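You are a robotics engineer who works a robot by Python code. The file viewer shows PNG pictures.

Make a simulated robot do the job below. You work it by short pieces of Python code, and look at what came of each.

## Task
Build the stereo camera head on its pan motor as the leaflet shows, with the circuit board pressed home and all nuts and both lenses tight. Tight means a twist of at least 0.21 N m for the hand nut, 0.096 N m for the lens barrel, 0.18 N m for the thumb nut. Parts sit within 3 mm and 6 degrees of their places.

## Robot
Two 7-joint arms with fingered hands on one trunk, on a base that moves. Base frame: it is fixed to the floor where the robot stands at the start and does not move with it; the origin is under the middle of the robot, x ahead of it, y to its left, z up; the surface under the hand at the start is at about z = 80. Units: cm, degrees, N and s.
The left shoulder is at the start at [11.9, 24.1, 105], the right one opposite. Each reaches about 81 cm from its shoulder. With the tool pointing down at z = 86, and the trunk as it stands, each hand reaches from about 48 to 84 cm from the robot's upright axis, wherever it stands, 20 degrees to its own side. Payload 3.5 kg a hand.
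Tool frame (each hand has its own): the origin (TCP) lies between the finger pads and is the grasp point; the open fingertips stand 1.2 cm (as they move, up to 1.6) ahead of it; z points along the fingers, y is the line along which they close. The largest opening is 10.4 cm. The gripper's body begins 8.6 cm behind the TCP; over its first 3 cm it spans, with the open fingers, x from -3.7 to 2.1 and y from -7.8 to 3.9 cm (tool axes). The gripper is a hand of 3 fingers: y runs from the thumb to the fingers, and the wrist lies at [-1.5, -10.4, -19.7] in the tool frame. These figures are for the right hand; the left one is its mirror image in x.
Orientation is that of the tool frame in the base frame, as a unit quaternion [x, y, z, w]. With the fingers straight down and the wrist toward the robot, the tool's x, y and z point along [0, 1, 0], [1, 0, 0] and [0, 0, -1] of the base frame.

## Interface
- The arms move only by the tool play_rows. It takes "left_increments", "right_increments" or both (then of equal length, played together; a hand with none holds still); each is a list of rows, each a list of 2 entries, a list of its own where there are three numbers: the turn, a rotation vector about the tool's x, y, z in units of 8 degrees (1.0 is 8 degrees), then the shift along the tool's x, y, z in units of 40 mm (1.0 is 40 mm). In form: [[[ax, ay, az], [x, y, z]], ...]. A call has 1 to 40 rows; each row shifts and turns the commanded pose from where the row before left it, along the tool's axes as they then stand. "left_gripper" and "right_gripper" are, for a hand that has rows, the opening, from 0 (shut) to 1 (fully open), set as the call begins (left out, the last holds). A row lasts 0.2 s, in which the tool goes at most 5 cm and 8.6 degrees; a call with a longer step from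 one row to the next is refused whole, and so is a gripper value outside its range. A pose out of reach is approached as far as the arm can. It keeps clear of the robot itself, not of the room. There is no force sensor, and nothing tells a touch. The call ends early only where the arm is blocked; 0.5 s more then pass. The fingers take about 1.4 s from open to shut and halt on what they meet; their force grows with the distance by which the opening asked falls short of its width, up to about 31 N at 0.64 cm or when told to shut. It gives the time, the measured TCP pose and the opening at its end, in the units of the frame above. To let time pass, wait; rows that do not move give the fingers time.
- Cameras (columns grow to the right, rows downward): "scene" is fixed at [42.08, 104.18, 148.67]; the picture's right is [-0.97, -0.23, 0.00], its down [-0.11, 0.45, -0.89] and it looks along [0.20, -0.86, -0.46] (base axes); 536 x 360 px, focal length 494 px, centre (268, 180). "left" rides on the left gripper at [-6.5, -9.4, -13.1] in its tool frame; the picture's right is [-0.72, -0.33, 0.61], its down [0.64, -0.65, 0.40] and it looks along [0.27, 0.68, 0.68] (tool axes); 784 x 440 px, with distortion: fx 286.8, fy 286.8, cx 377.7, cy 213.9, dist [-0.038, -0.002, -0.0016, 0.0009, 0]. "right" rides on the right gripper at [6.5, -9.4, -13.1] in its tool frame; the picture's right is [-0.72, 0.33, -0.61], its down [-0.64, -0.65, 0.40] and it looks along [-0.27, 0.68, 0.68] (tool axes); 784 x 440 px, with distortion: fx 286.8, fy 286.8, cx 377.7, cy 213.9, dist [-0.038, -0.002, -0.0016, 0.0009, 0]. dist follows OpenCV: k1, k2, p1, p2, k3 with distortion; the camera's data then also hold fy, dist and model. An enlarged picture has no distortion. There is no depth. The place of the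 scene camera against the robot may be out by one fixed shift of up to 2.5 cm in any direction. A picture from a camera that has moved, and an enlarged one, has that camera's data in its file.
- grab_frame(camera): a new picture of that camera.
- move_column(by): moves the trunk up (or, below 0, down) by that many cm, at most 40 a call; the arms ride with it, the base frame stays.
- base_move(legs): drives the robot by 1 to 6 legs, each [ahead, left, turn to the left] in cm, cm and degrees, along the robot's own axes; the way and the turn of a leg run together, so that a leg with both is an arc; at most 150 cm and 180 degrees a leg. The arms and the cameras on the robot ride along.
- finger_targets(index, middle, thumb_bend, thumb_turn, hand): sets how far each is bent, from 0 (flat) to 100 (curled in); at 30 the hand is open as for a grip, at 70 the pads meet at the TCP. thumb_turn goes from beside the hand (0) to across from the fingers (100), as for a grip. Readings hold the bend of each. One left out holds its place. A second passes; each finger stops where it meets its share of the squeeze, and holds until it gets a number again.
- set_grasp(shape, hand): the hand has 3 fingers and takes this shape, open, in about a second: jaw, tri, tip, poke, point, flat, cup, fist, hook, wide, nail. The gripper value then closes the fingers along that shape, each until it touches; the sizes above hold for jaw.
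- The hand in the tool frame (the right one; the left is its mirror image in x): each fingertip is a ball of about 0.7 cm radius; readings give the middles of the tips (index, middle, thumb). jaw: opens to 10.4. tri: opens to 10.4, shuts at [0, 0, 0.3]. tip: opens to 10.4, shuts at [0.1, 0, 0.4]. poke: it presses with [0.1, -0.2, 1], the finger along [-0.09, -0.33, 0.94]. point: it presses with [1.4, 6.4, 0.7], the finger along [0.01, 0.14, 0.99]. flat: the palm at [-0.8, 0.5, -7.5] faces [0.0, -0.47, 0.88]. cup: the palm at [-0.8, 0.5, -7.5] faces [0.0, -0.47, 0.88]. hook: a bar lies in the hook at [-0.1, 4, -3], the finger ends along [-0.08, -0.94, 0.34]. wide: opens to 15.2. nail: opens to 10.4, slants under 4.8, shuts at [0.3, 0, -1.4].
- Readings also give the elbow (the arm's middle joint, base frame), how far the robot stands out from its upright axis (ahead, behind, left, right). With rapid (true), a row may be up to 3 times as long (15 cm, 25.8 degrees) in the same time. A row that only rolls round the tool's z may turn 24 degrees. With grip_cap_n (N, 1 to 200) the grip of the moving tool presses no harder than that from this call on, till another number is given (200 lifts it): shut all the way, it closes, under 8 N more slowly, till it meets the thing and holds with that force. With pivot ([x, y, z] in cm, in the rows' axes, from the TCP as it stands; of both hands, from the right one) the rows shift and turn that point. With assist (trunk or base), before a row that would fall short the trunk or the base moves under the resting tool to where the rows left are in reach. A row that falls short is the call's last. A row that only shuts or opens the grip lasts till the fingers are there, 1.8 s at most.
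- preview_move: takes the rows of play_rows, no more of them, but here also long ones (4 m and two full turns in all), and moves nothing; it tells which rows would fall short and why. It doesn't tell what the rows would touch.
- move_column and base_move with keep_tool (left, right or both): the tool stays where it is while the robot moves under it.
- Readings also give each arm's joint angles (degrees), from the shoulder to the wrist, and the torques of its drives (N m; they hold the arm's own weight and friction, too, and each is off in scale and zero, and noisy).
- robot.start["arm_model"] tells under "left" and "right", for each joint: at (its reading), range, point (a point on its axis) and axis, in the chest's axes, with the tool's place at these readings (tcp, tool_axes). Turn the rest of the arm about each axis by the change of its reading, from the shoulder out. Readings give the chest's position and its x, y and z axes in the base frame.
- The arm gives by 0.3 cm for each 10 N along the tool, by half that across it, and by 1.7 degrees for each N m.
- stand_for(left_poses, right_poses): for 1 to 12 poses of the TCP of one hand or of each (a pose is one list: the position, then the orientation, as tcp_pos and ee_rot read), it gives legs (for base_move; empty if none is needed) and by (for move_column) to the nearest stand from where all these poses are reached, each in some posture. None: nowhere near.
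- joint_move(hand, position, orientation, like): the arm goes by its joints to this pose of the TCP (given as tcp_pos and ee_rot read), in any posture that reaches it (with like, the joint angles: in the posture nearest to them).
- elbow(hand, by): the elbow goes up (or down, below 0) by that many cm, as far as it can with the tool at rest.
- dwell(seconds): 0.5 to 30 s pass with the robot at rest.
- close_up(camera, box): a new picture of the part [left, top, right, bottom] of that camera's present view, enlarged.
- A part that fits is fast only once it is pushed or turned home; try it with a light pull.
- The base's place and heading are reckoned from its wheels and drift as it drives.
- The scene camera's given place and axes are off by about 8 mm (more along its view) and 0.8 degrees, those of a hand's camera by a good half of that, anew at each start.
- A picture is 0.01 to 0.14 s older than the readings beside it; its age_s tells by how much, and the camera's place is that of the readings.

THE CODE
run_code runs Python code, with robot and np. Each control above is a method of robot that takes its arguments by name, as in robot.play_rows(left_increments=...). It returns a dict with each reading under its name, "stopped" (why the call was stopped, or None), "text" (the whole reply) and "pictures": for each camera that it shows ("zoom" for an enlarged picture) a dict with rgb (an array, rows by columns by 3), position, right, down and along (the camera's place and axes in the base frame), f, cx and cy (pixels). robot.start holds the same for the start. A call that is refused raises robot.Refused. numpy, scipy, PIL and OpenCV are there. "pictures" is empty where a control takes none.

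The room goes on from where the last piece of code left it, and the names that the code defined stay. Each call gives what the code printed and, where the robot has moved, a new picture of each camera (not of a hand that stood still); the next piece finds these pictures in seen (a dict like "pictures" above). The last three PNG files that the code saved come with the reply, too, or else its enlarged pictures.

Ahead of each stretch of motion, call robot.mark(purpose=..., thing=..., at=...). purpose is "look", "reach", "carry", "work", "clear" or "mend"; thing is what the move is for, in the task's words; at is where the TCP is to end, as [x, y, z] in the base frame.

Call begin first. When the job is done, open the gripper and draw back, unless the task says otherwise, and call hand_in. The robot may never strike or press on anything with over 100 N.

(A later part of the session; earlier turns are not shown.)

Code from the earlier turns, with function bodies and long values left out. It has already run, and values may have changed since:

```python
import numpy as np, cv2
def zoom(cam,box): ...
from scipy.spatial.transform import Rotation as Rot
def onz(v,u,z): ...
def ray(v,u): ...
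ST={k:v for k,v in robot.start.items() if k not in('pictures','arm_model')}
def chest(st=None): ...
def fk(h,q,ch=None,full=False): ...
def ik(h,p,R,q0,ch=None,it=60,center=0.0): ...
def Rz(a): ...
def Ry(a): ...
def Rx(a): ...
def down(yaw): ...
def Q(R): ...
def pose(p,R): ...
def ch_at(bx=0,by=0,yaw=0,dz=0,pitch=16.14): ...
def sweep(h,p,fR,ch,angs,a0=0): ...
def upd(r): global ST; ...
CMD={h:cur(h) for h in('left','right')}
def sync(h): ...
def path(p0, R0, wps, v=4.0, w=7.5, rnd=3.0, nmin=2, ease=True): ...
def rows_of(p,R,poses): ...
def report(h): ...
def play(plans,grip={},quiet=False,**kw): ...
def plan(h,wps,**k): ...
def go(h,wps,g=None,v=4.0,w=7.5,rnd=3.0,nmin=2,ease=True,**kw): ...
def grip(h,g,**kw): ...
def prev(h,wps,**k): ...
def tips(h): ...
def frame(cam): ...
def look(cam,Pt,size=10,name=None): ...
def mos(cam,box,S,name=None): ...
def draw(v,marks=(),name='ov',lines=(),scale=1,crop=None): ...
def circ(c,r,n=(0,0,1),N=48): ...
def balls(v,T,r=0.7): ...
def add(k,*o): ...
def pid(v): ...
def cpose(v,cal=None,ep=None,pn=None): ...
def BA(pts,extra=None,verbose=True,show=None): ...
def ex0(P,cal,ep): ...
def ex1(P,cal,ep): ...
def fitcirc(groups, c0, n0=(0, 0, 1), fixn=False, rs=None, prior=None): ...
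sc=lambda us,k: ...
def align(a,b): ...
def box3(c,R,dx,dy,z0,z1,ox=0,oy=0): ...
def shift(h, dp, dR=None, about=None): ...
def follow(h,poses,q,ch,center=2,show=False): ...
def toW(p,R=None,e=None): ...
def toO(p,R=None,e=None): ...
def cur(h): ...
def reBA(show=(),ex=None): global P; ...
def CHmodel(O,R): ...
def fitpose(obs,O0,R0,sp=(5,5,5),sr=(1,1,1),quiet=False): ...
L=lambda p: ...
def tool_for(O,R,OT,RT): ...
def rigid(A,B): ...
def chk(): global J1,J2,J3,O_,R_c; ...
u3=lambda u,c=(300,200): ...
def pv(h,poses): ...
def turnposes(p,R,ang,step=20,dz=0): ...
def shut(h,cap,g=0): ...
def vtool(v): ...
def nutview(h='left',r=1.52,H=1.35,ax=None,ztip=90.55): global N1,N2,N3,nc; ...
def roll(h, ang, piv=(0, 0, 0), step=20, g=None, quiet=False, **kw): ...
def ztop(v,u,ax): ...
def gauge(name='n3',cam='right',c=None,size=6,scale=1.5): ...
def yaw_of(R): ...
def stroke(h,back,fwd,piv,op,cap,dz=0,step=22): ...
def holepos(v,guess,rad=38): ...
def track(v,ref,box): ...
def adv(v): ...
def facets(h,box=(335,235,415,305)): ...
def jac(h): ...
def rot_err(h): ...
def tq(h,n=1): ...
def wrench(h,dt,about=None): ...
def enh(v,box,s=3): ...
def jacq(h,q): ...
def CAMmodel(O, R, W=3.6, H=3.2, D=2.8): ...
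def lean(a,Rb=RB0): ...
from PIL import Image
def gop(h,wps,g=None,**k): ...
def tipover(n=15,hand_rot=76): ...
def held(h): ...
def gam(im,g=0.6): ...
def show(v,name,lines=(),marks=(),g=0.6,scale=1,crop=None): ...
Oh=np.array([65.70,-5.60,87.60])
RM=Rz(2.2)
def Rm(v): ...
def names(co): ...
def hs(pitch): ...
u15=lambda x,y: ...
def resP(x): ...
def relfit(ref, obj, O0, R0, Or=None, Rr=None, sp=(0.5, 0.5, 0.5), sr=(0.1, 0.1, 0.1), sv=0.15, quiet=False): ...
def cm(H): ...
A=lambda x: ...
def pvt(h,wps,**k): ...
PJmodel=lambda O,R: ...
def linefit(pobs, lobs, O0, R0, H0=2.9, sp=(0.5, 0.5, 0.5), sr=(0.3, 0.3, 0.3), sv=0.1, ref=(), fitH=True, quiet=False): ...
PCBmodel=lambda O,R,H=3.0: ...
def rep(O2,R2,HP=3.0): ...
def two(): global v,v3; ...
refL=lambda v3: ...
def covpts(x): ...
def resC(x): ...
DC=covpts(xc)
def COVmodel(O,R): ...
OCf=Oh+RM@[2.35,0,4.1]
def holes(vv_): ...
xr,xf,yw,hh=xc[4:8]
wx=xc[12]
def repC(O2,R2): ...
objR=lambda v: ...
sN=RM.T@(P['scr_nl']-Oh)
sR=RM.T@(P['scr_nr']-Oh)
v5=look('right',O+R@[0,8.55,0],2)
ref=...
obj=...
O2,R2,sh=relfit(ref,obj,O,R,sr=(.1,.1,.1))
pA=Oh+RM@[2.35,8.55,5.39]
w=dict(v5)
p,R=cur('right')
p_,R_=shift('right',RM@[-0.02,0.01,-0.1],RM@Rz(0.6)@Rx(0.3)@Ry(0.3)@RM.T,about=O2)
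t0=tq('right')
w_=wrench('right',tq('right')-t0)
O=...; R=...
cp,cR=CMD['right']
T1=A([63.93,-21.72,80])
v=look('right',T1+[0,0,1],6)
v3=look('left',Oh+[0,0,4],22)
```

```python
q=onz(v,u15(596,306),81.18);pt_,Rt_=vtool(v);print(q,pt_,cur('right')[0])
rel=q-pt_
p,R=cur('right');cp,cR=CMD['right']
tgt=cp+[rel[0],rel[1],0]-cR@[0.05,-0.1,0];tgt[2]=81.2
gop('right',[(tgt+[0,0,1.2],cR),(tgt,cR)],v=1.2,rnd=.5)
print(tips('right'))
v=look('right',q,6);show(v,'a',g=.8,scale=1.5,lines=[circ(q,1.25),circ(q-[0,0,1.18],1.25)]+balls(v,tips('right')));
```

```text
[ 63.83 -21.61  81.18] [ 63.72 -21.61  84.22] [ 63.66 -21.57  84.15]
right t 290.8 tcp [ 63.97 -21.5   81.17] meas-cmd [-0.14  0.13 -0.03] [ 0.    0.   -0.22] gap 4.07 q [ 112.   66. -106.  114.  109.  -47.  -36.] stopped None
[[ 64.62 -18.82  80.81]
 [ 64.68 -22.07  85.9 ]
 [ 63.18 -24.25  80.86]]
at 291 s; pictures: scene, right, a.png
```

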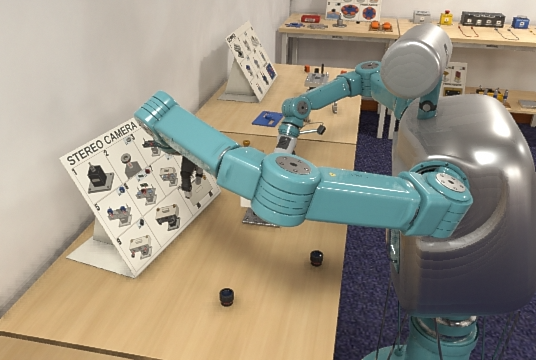

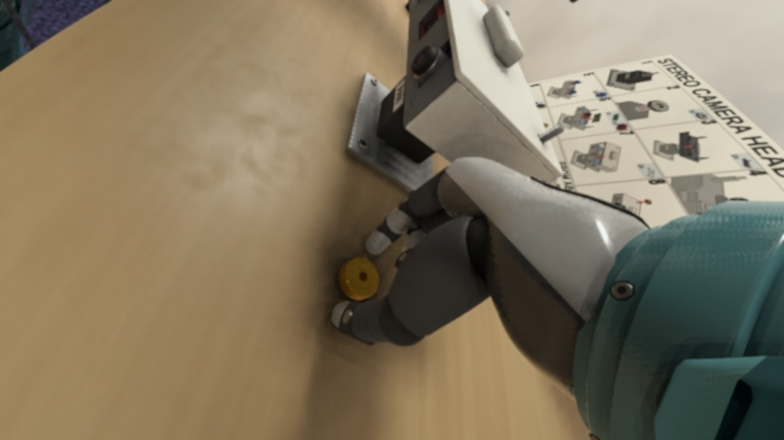

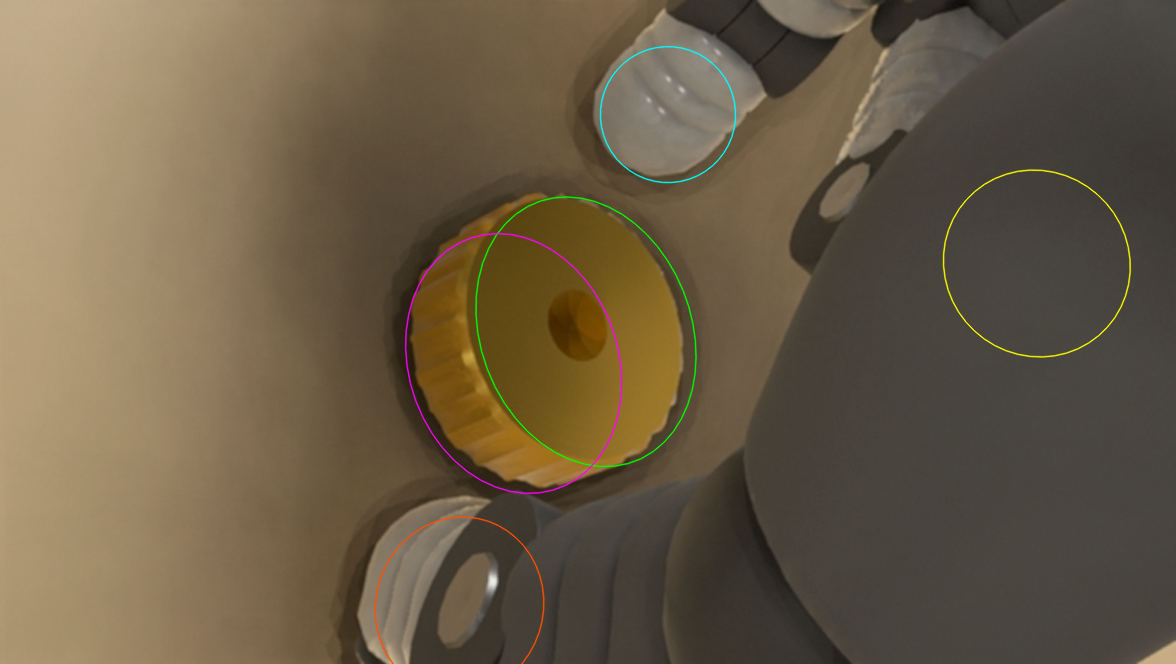

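```python
pt_,Rt_=vtool(v);q=onz(v,u15(577,325),pt_[2]+0.0);rt=Rt_.T@(q-pt_);print('nut in tool',rt)
cp,cR=CMD['right']
if abs(rt[0]-0.05)>0.08: play({'right':[(cp+cR@[rt[0]-0.05,0,0],cR)]},quiet=True)
g=shut('right',10)
if g>2.4: g=shut('right',10)
pN=Oh+RM@[2.35,-8.55,5.39]
robot.mark(purpose='carry',thing='thumb nut',at=(pN+[0,0,0.5]).tolist())
cp,cR=CMD['right']
gop('right',[(cp+[0,0,2.0],cR)],v=0.8)
print(ST['right_finger_gap'],ST['right_fingertips'])
p,R=cur('right')
v=look('right',p,5);show(v,'a',g=.8,scale=1.5,lines=[circ(p,1.3),circ(p-[0,0,.9],1.3)]);
```

```text
nut in tool [ 0.08 -0.27 -0.  ]
right t 292.5 tcp [ 64.   -21.55  81.12] meas-cmd [-0.11  0.08 -0.08] [ 0.    0.   -0.22] gap 2.19 q [ 112.   66. -106.  114.  109.  -47.  -36.] stopped None
[[0.18, 1.54, 0.41], [-0.9, -0.29, -5.27], [-0.07, -1.94, 0.18]]
right t 293.7 tcp [ 64.   -21.5   83.24] meas-cmd [-0.11  0.13  0.04] [ 0.    0.   -0.22] gap 2.18 q [ 114.   66. -104.  115.  110.  -50.  -35.] stopped None
2.18 [[0.18, 1.54, 0.41], [-0.75, -0.24, -5.88], [-0.07, -1.94, 0.18]]
at 294 s; pictures: scene, right, a.png
```

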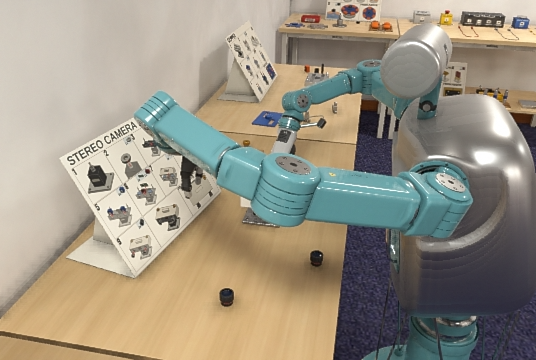

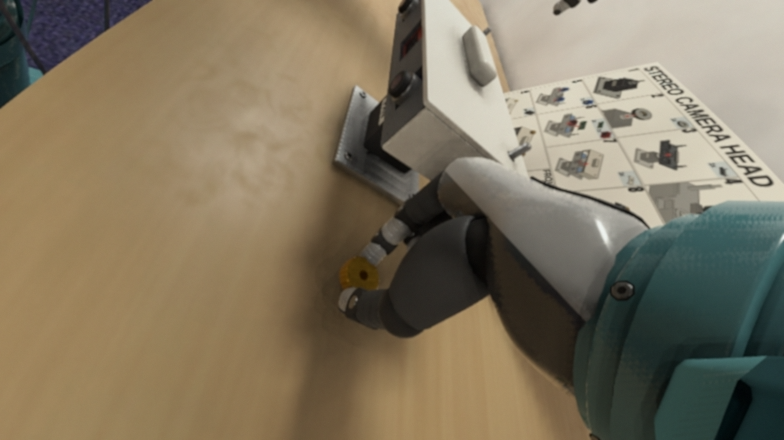

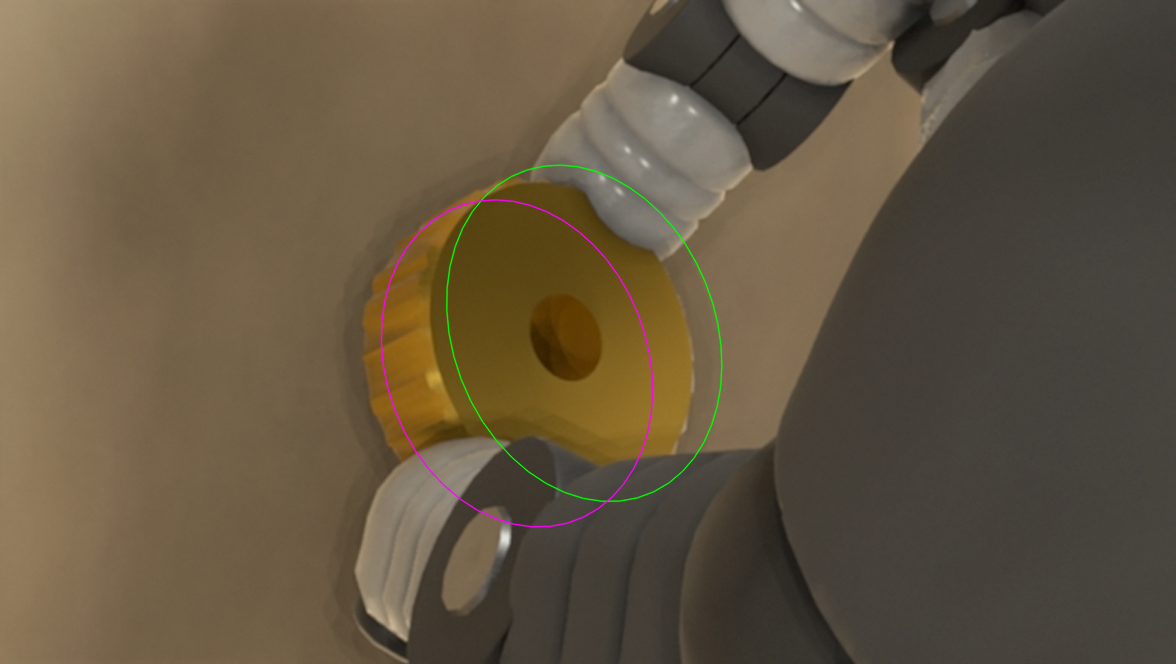

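```python
cp,cR=CMD['right']
Rn=down(140)
hov=pN+[0.1,-0.05,1.15+0.7]-Rn@[0.1,-0.2,0]
wps=[(cp+[0,-0.8,9],down(90)),(A([66,-18.5,96]),down(120)),(hov+[0,0,0.8],Rn),(hov,Rn)]
ps=plan('right',wps,v=3.2,w=7.8)
chain=ps+[(hov+[0,0,-1.5],down(a)) for a in range(140,-101,-20)]
pv('right',chain[:len(ps)][::2]+chain[len(ps):])
gop('right',wps,v=3.2,w=7.8)
p,R=cur('right');print(ST['right_finger_gap'],ST['right_fingertips'])
v=look('right',p+[0,0,-1.3],5);show(v,'a',g=.8,scale=1.5)
v3=look('left',p+[0,0,-1.3],5);show(v3,'b',g=.8,scale=1.5);
```

```text
every row is in reach
right t 296.5 tcp [ 68.23 -14.03  94.86] meas-cmd [-0.16 -0.13  0.02] [ 0.05 -0.1  -0.1 ] gap 2.16 q [ 116.   28.  -90.   70.  134. -100.  -92.] stopped None
2.16 [[0.18, 1.54, 0.41], [-0.83, -0.16, -5.92], [0.11, -1.87, 0.23]]
at 297 s; pictures: scene, right, a.png, b.png
```

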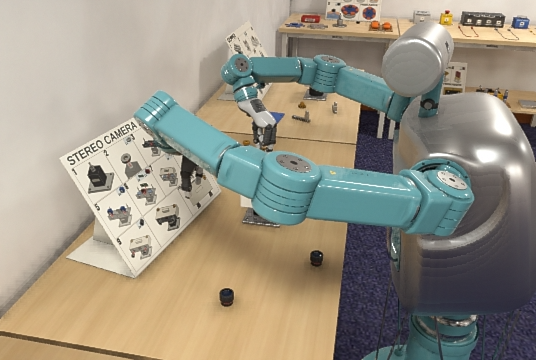

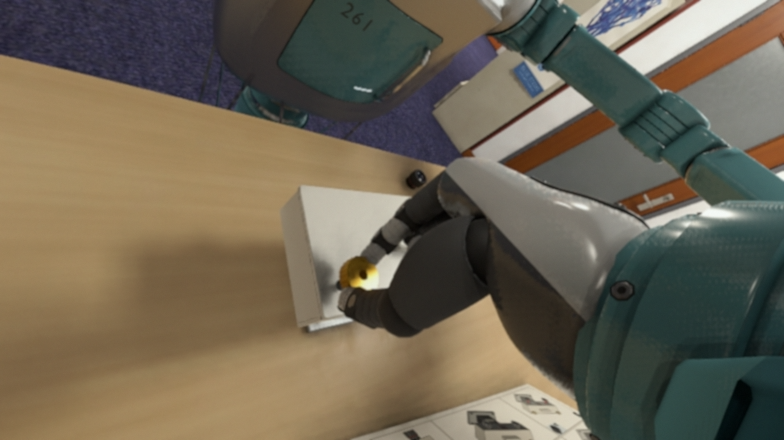

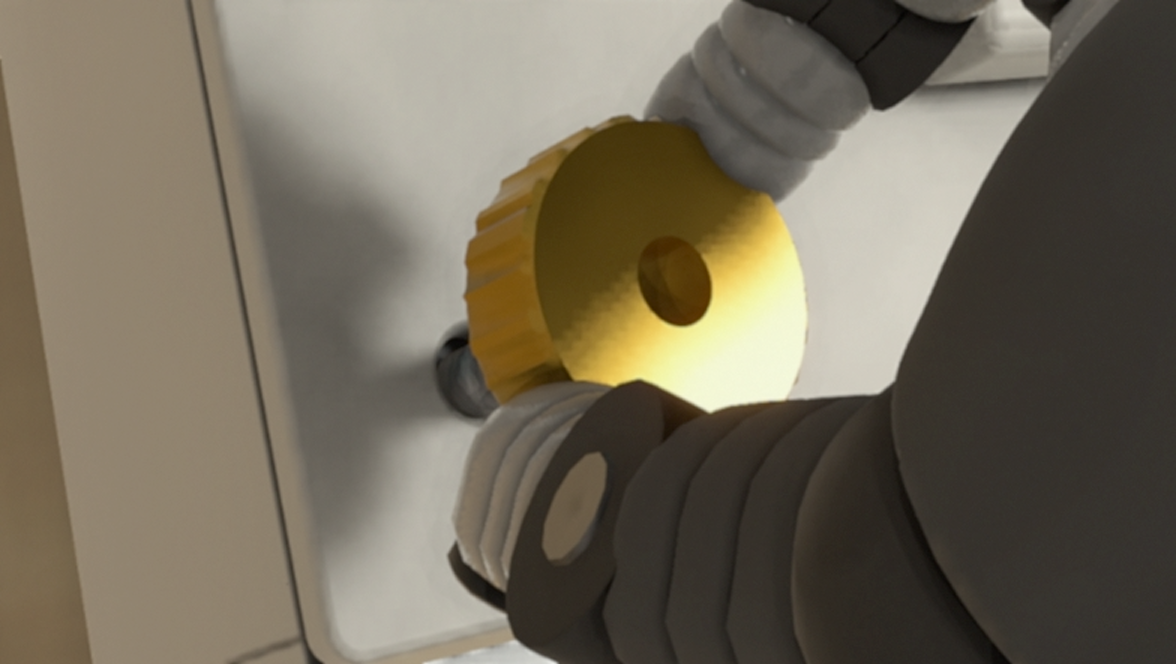

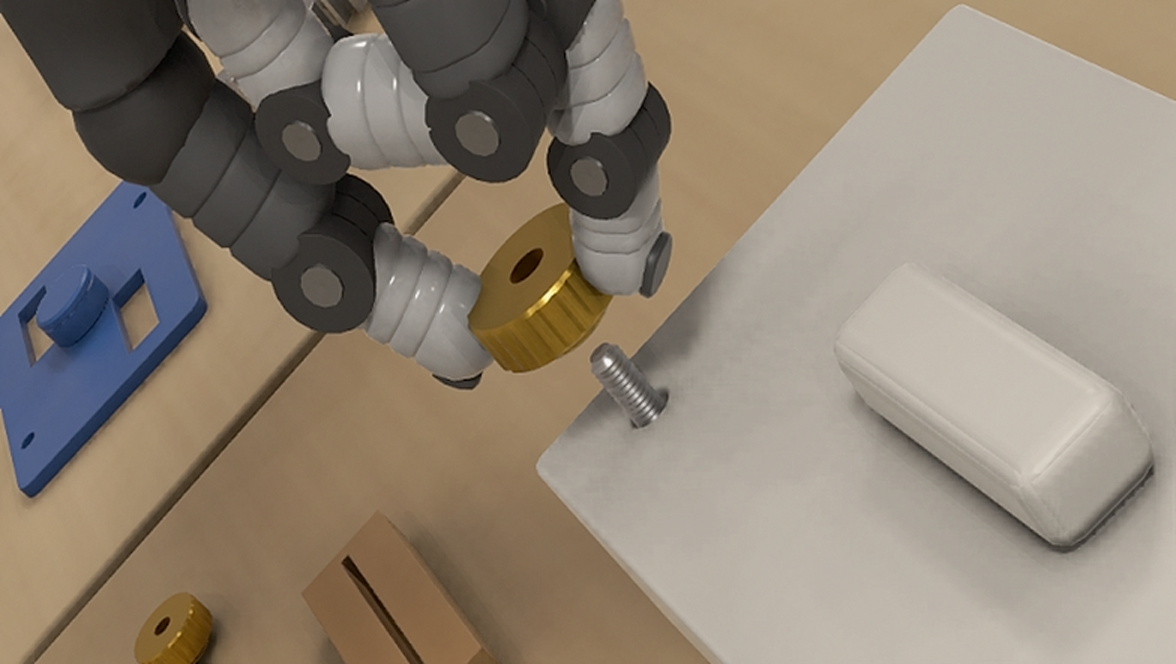

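```python
U=lambda L_:[u15(*u) for u in L_]
def nutrel(Y,right_obs,left_obs,c0):
    # right_obs: (hole, base of post), left_obs: (hole, tip, base)
    ref=[(v,u15(*right_obs[1]),(2.35,Y,4.1)),(v3,u15(*left_obs[1]),(2.35,Y,5.39)),(v3,u15(*left_obs[2]),(2.35,Y,4.1))]
    obj=[(v,u15(*right_obs[0]),(0,0,0)),(v3,u15(*left_obs[0]),(0,0,0))]
    c_,_,sh=relfit(ref,obj,c0,np.eye(3),sp=(2,2,2),sr=(.01,.01,.01),sv=.25)
    print('nut top centre from the post tip',c_-(Oh+RM@[2.35,Y,5.39]));return c_,sh
c_,sh=nutrel(-8.55,[(675,281),(470,372)],[(527,265),(600,354),(650,408)],p)
cc,nn,rr=fitcirc([(v,U([(540,215),(536,270),(552,345),(575,150),(625,122),(790,240),(806,320),(798,380)]),0,0)],c_+sh[0],rs=[1.22],prior=[.1,.1,.1])
cc2,nn2,rr2=fitcirc([(v3,U([(472,322),(481,275),(520,228),(560,205),(492,333),(535,308),(570,265)]),0,0)],c_+sh[1],rs=[1.22],prior=[.1,.1,.1])
pt_,Rt_=vtool(v);print('nut in tool',Rt_.T@(c_+sh[0]-pt_))
```

```text
res [0.02 0.04 0.03 0.01 0.01] shifts [[-0.21  0.07  0.07]
 [-0.12 -0.09  0.17]] sd [0.04 0.07 0.05] [0.57 0.57 0.57]
nut top centre from the post tip [ 0.02 -0.17  1.78]
c [ 68.23 -14.15  94.84] n [0.   0.03 1.  ] tilt 1.6 r [1.24] rms 0.006
c [ 68.31 -14.3   94.91] n [0.02 0.03 1.  ] tilt 2.1 r [1.19] rms 0.009
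nut in tool [ 0.11 -0.14  0.03]
at 297 s; pictures: none, as the robot has not moved
```

```python
cp,cR=CMD['right'];t0=tq('right');z0=cur('right')[0][2]
p1=cp+[-0.02,0.19,-0.35]
gop('right',[(p1,cR),(p1+[0,0,-0.75],cR)],v=0.3,rnd=0.05)
wrench('right',tq('right')-t0)
def nut2(size=5):
    global v,v3
    p,R=cur('right');print(ST['right_finger_gap'],ST['right_fingertips'])
    v=look('right',p+[0,0,-0.8],size);show(v,'a',g=.8,scale=1.5)
    v3=look('left',p+[0,0,-0.8],size);show(v3,'b',g=.8,scale=1.5)
nut2()
```

```text
right t 297.9 tcp [ 68.31 -13.67  93.69] meas-cmd [-0.06  0.04 -0.05] [ 0.05 -0.1  -0.25] gap 2.16 q [115.  28. -90.  71. 133. -99. -92.] stopped None
F [-0.15  0.03 -0.19] M [0.01 0.01 0.03] twist about tool z -0.03 +- 0.08 res [-0.02 -0.02  0.   -0.04  0.01 -0.01 -0.  ]
2.16 [[0.18, 1.54, 0.41], [-0.83, -0.16, -5.92], [0.11, -1.87, 0.23]]
at 298 s; pictures: scene, right, a.png, b.png
```

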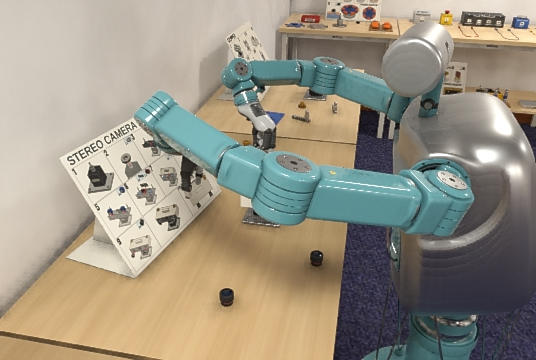

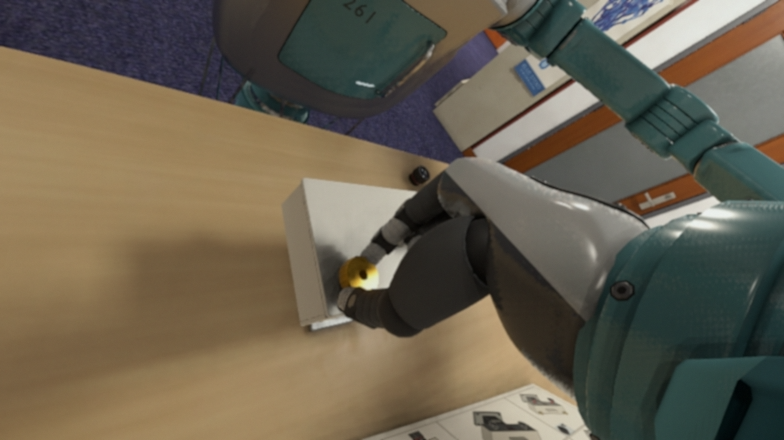

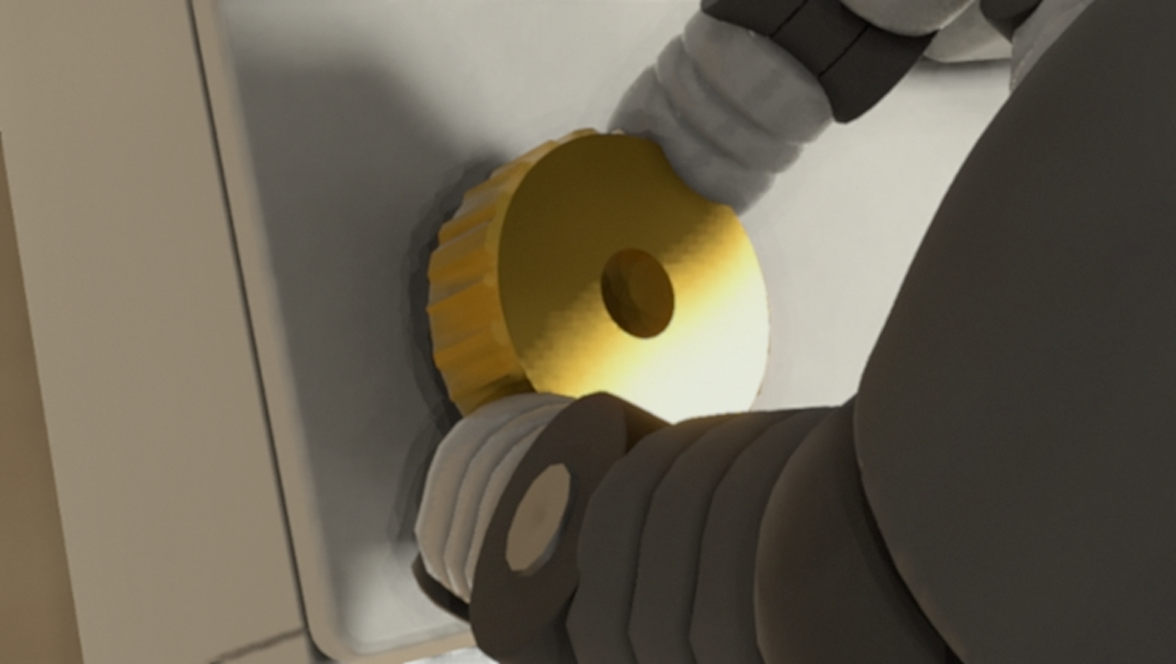

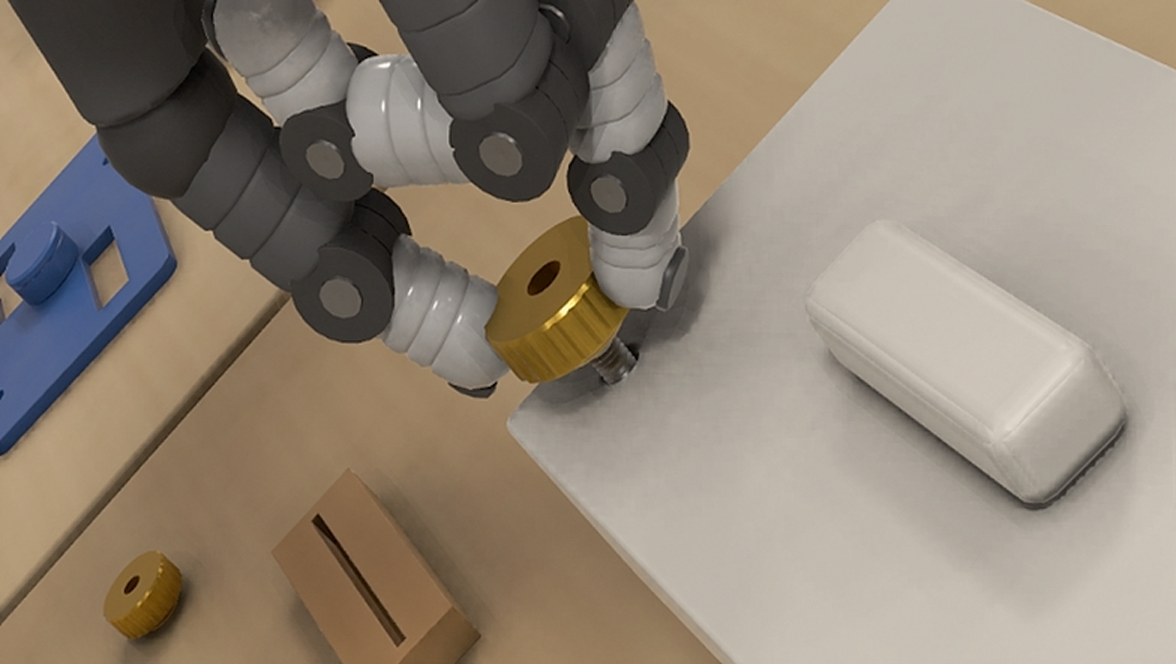

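```python
cp,cR=CMD['right']
gop('right',[(cp+[0,0,-0.5],cR)],v=0.2)
wrench('right',tq('right')-t0);nut2()
```

```text
right t 298.9 tcp [ 68.34 -13.71  93.35] meas-cmd [-0.03 -0.    0.11] [ 0.1  -0.21 -0.25] gap 2.15 q [114.  28. -90.  71. 133. -99. -92.] stopped None
F [ 0.72  0.66 -2.35] M [-0.08  0.12  0.15] twist about tool z -0.15 +- 0.08 res [-0.14 -0.58  0.05 -0.46  0.   -0.1   0.  ]
2.15 [[0.18, 1.54, 0.41], [-0.83, -0.16, -5.92], [0.11, -1.87, 0.23]]
at 299 s; pictures: scene, right, a.png, b.png
```

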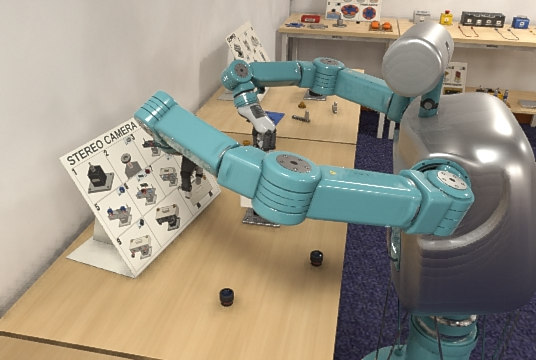

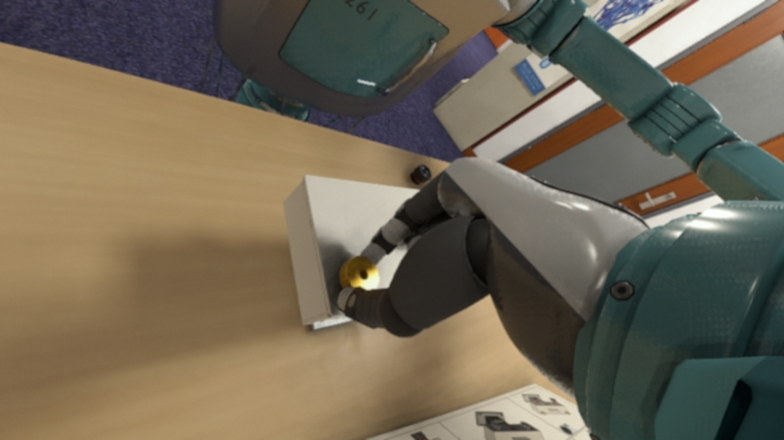

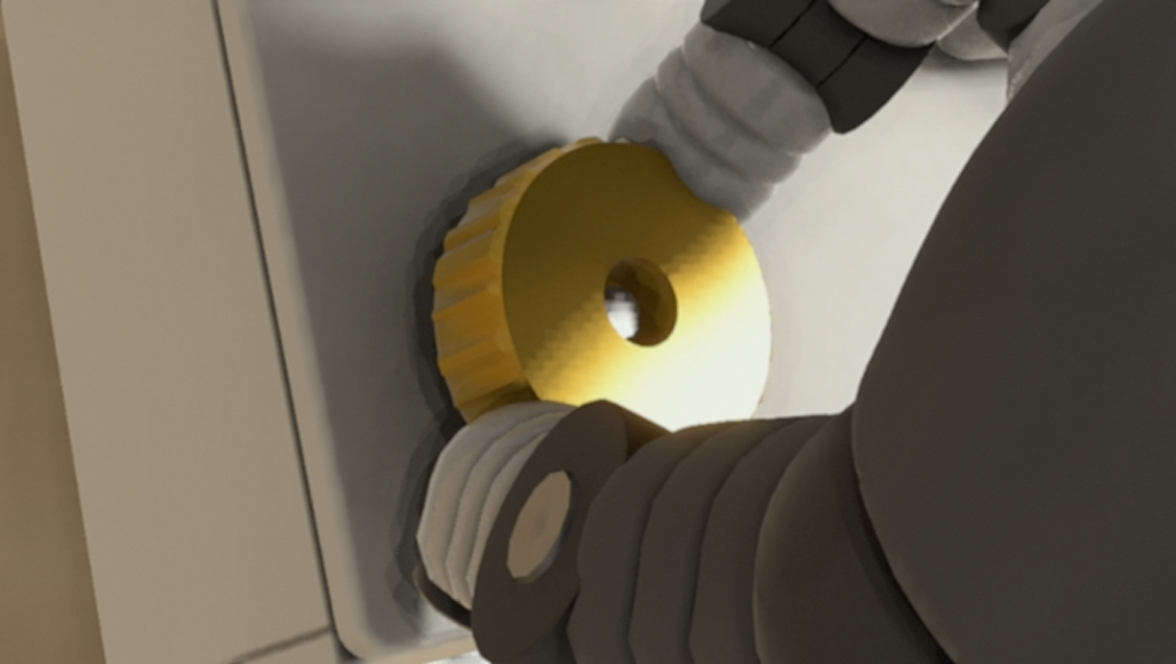

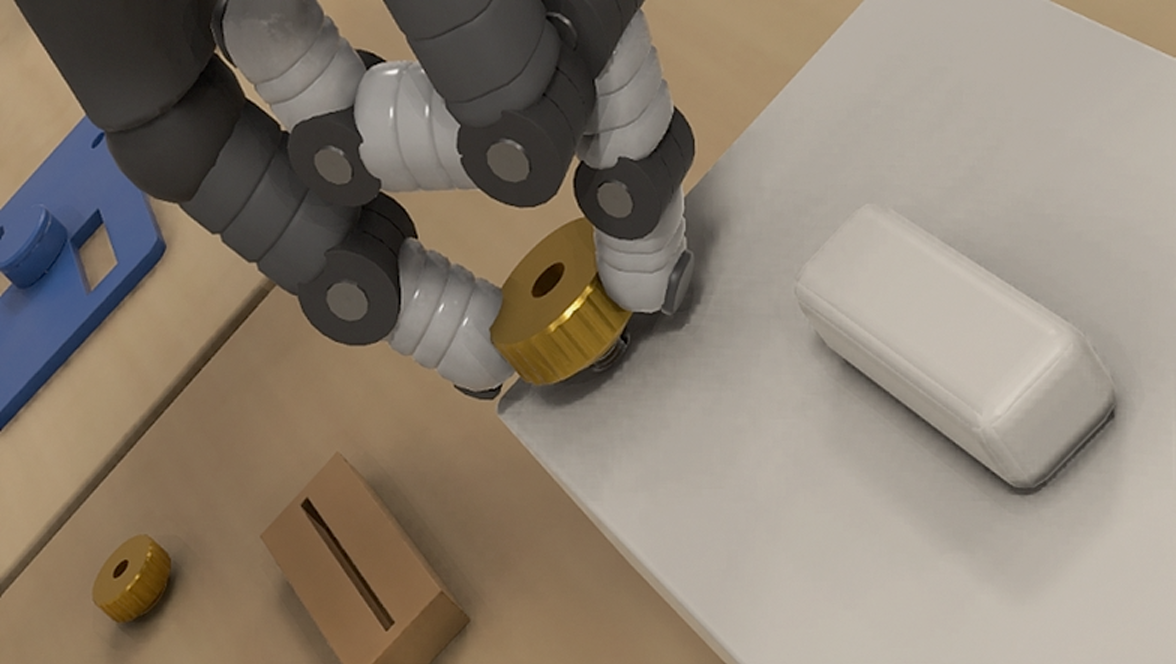

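```python
cp,cR=CMD['right']
robot.mark(purpose='work',thing='thumb nut',at=cp.tolist())
play({'right':[(cp+[0,0,-0.12],cR)]},quiet=True)
piv=(0.08,-0.17,0)
vB0=look('left',pN,5)
r=roll('right',230,piv,step=20)
print(yaw_of(cur('right')[1]))
def nut3():
    global v,v3
    p,R=cur('right');print(ST['right_finger_gap'],ST['right_fingertips'])
    v=look('right',p+[0,0,-0.3],5);show(v,'a',g=.8,scale=1.5)
    v3=look('left',pN,5);show(v3,'b',g=.8,scale=1.5)
nut3();show(vB0,'c',g=.8,scale=1.5);
```

```text
right t 302.3 tcp [ 68.16 -14.09  93.33] meas-cmd [-0.21 -0.04  0.21] [-0.11 -0.46 -0.28] gap 2.12 q [ 139.   10. -120.   91.  110. -104.  157.] stopped None
-90.27976267547938
2.12 [[0.18, 1.54, 0.41], [-0.83, -0.16, -5.92], [0.11, -1.87, 0.23]]
at 302 s; pictures: scene, right, a.png, b.png, c.png
```

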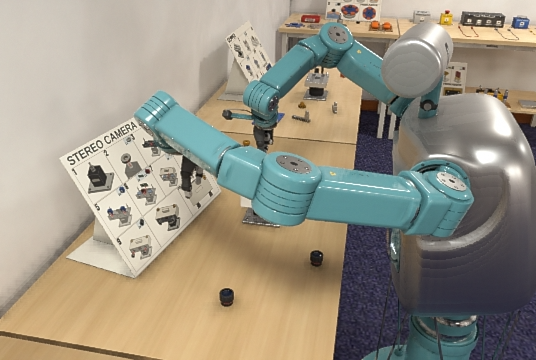

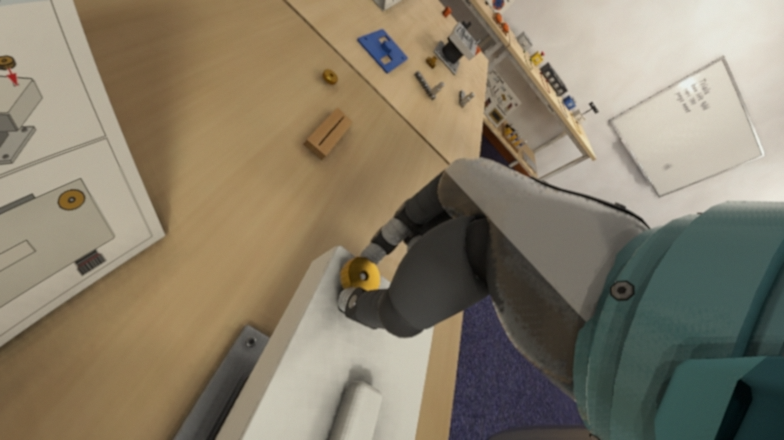

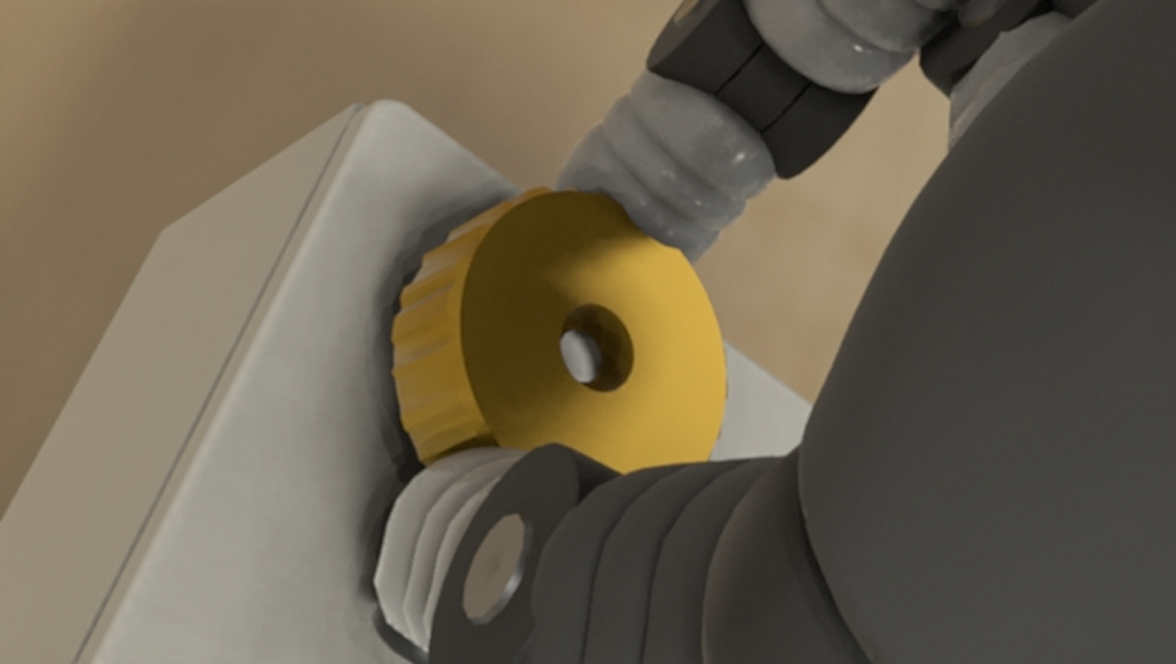

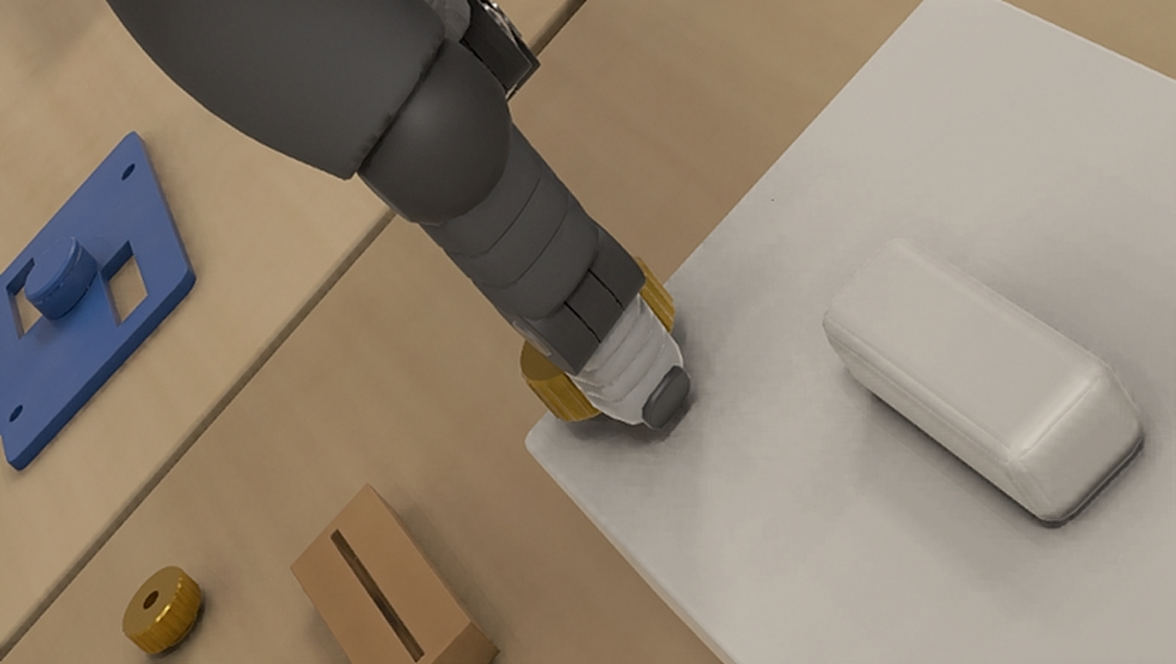

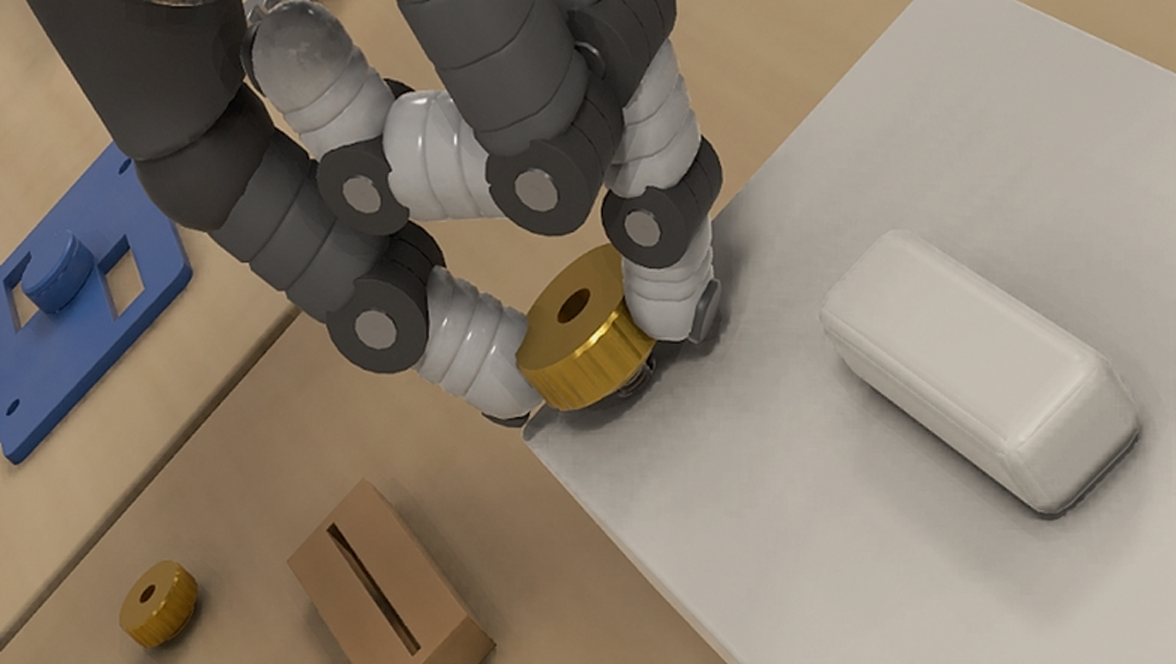

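```python
def tile(ims,name,cols=3):
    h,w=ims[0].shape[:2];rows=(len(ims)+cols-1)//cols;o=np.zeros((rows*h,cols*w,3),np.uint8)
    for i,im in enumerate(ims): o[i//cols*h:i//cols*h+h,i%cols*w:i%cols*w+w]=im
    Image.fromarray(o).save(name+'.png')
def snap(h='right',box=(322,245,402,305)):
    z=zoom(h,[362-53,275-30,362+53,275+30]);return gam(z['rgb'],.8)[:,170:610]
def stroke2(h,back,fwd,piv,op,cap,dz=0,step=22,axis=None):
    c=CMD[h];ax=c[1][:,2]
    grip(h,op,quiet=True)
    if dz: CMDz=c[0]+ax*dz;play({h:[(CMDz,c[1])]},quiet=True)
    g1=ST[h+'_finger_gap']
    r=roll(h,-back,piv,step=step,quiet=True)
    if r['stopped'] or 'short' in r['text']: raise RuntimeError(r['text'][:300])
    grip(h,0,grip_cap_n=cap,quiet=True);g2=ST[h+'_finger_gap'];a=snap(h);f0=ST[h+'_fingertips']
    r=roll(h,fwd,piv,step=step,quiet=True);b=snap(h)
    p,R=cur(h)
    print('t',ST['time'],'gaps',g1,g2,ST[h+'_finger_gap'],'err',p-CMD[h][0],np.degrees(Rot.from_matrix(CMD[h][1].T@R).as_rotvec()),'tcp',p,'tips',f0[0],f0[2],'->',ST[h+'_fingertips'][0],ST[h+'_fingertips'][2])
    if r['stopped'] or 'short' in r['text']: raise RuntimeError(r['text'][:300])
    return [a,b]
ims=[snap()]
for i in range(2): ims+=stroke2('right',230,230,piv,3.2,12)
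tile(ims,'a')
```

```text
t 311.4 gaps 3.39 2.32 2.12 err [-0.08 -0.1  -0.11] [-0.34 -0.    0.28] tcp [ 68.29 -14.15  93.01] tips [0.14, 1.36, 0.4] [-0.04, -2.02, 0.19] -> [-0.01, 1.44, 0.43] [-0.04, -2.02, 0.19]
t 320.4 gaps 3.02 1.64 1.62 err [-0.18 -0.09  0.13] [0.11 0.34 0.28] tcp [ 68.19 -14.14  93.25] tips [0.1, 1.47, 0.47] [-0.01, -1.89, 0.3] -> [0.08, 1.38, 0.41] [-0.01, -1.89, 0.3]
at 320 s; pictures: scene, right, a.png
```

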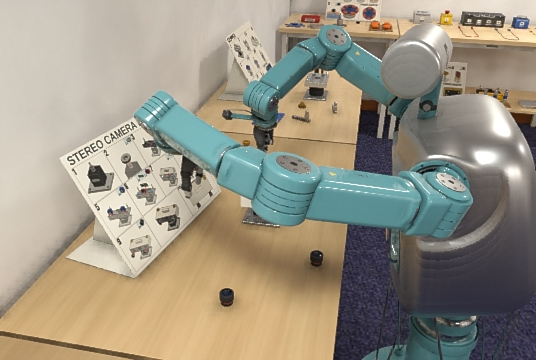

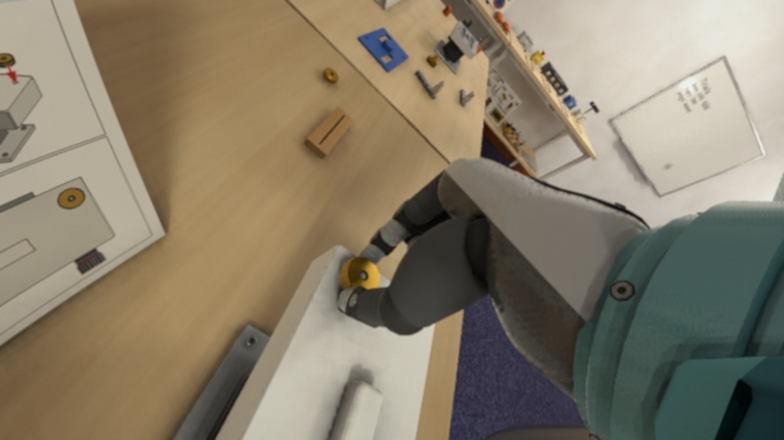

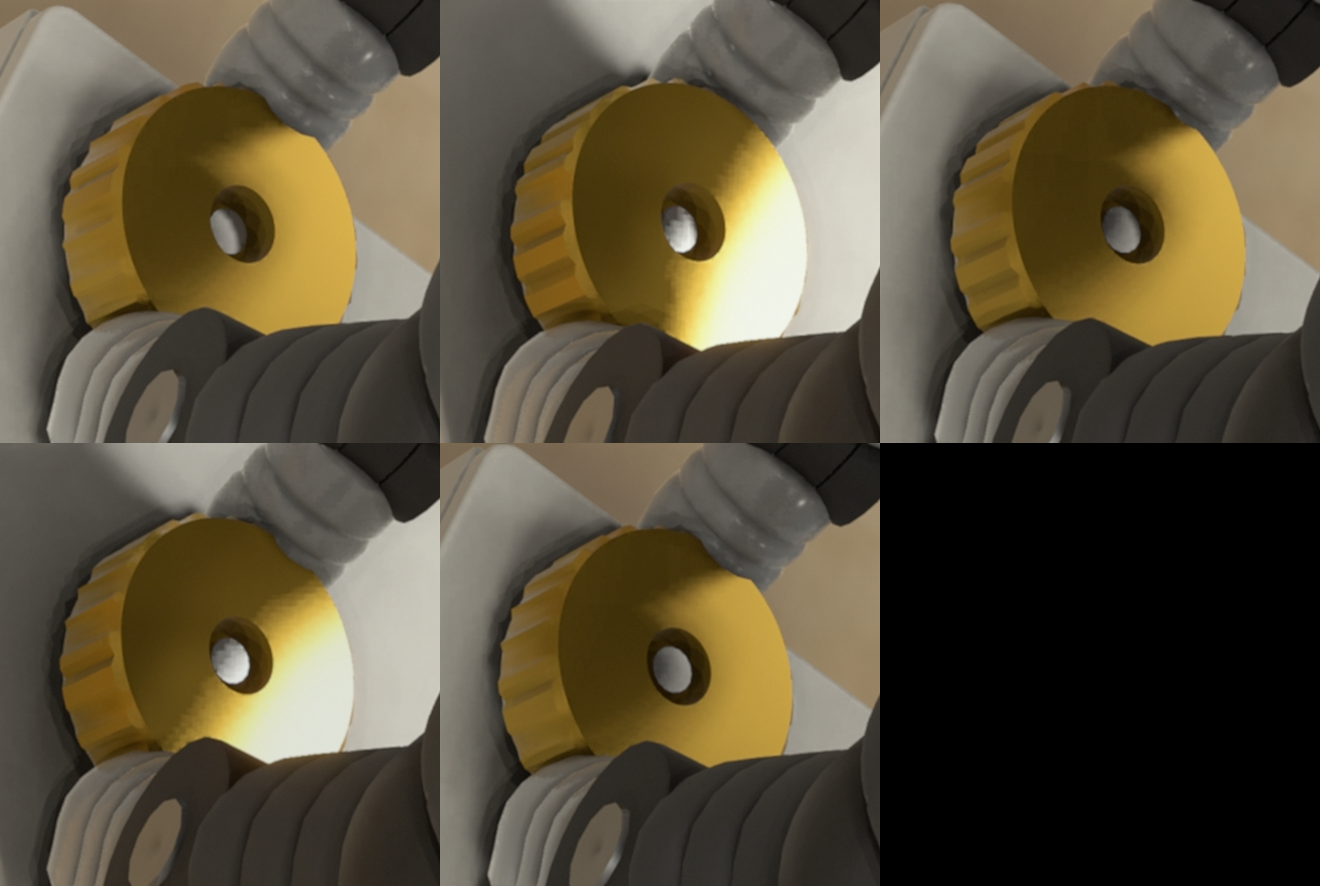

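```python
ims=[]
ims+=stroke2('right',230,230,piv,3.2,12,dz=0.22)
ims+=stroke2('right',230,230,piv,3.2,12)
tile(ims,'a',2)
```

```text
t 329.4 gaps 3.27 1.8 1.48 err [-0.53 -0.12  0.12] [-0.34 -0.46 -0.41] tcp [ 67.84 -14.17  93.02] tips [0.04, 1.59, 0.45] [-0.05, -1.82, 0.36] -> [0.01, 1.37, 0.38] [-0.79, -1.58, 0.17]
!! time: 333.8
left_tcp_pos: [76.41, 17.8, 99.23]
left_ee_rot: [1.0, 0.005, -0.002, -0.002]
left_finger_gap: 4.31
left_shape: tip
left_bend: [53.0, 93.0, 53.0, 100.0]
left_fingertips: [[-0.01, 2.9, 0.45], [0.89, -0.48, -4.71], [-0.02, -2.99, 0.31]]
left_joint angles: [122.6, 35.1, -94.8, 63.7, 132.2, -81.9, -59.6]
left_joint torques: [13.51, -0.37, 5.8, -0.94, 0.38, 0.16, 0.0]
left_elbow: [52.74, 38.57, 113.15]
right_tcp_pos: [70.06, -13.58, 93.36]
right_ee_rot: [-0.184, 0.983, 0.002, 0.022]
right_
Traceback (most recent call last):
  File "code169", line 3, in <module>
    ims+=stroke2('right',230,230,piv,3.2,12)
         ~~~~~~~^^^^^^^^^^^^^^^^^^^^^^^^^^^^
  File "code168", line 13, in stroke2
    if r['stopped'] or 'short' in r['text']: raise RuntimeError(r['text'][:300])
                                             ^^^^^^^^^^^^^^^^^^^^^^^^^^^^^^^^^^^
RuntimeError: time: 333.8
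left_tcp_pos: [76.41, 17.8, 99.23]
left_ee_rot: [1.0, 0.005, -0.002, -0.002]
left_finger_gap: 4.31
left_shape: tip
left_bend: [53.0, 93.0, 53.0, 100.0]
left_fingertips: [[-0.01, 2.9, 0.45], [0.89, -0.48, -4.71], [-0.02, -2.99, 0.31]]
left_joint angles: [122.6, 35.1, -94.8, 63.7, 132.2, -
at 334 s; pictures: scene, right, 1236_zoom.png, 1238_zoom.png
```

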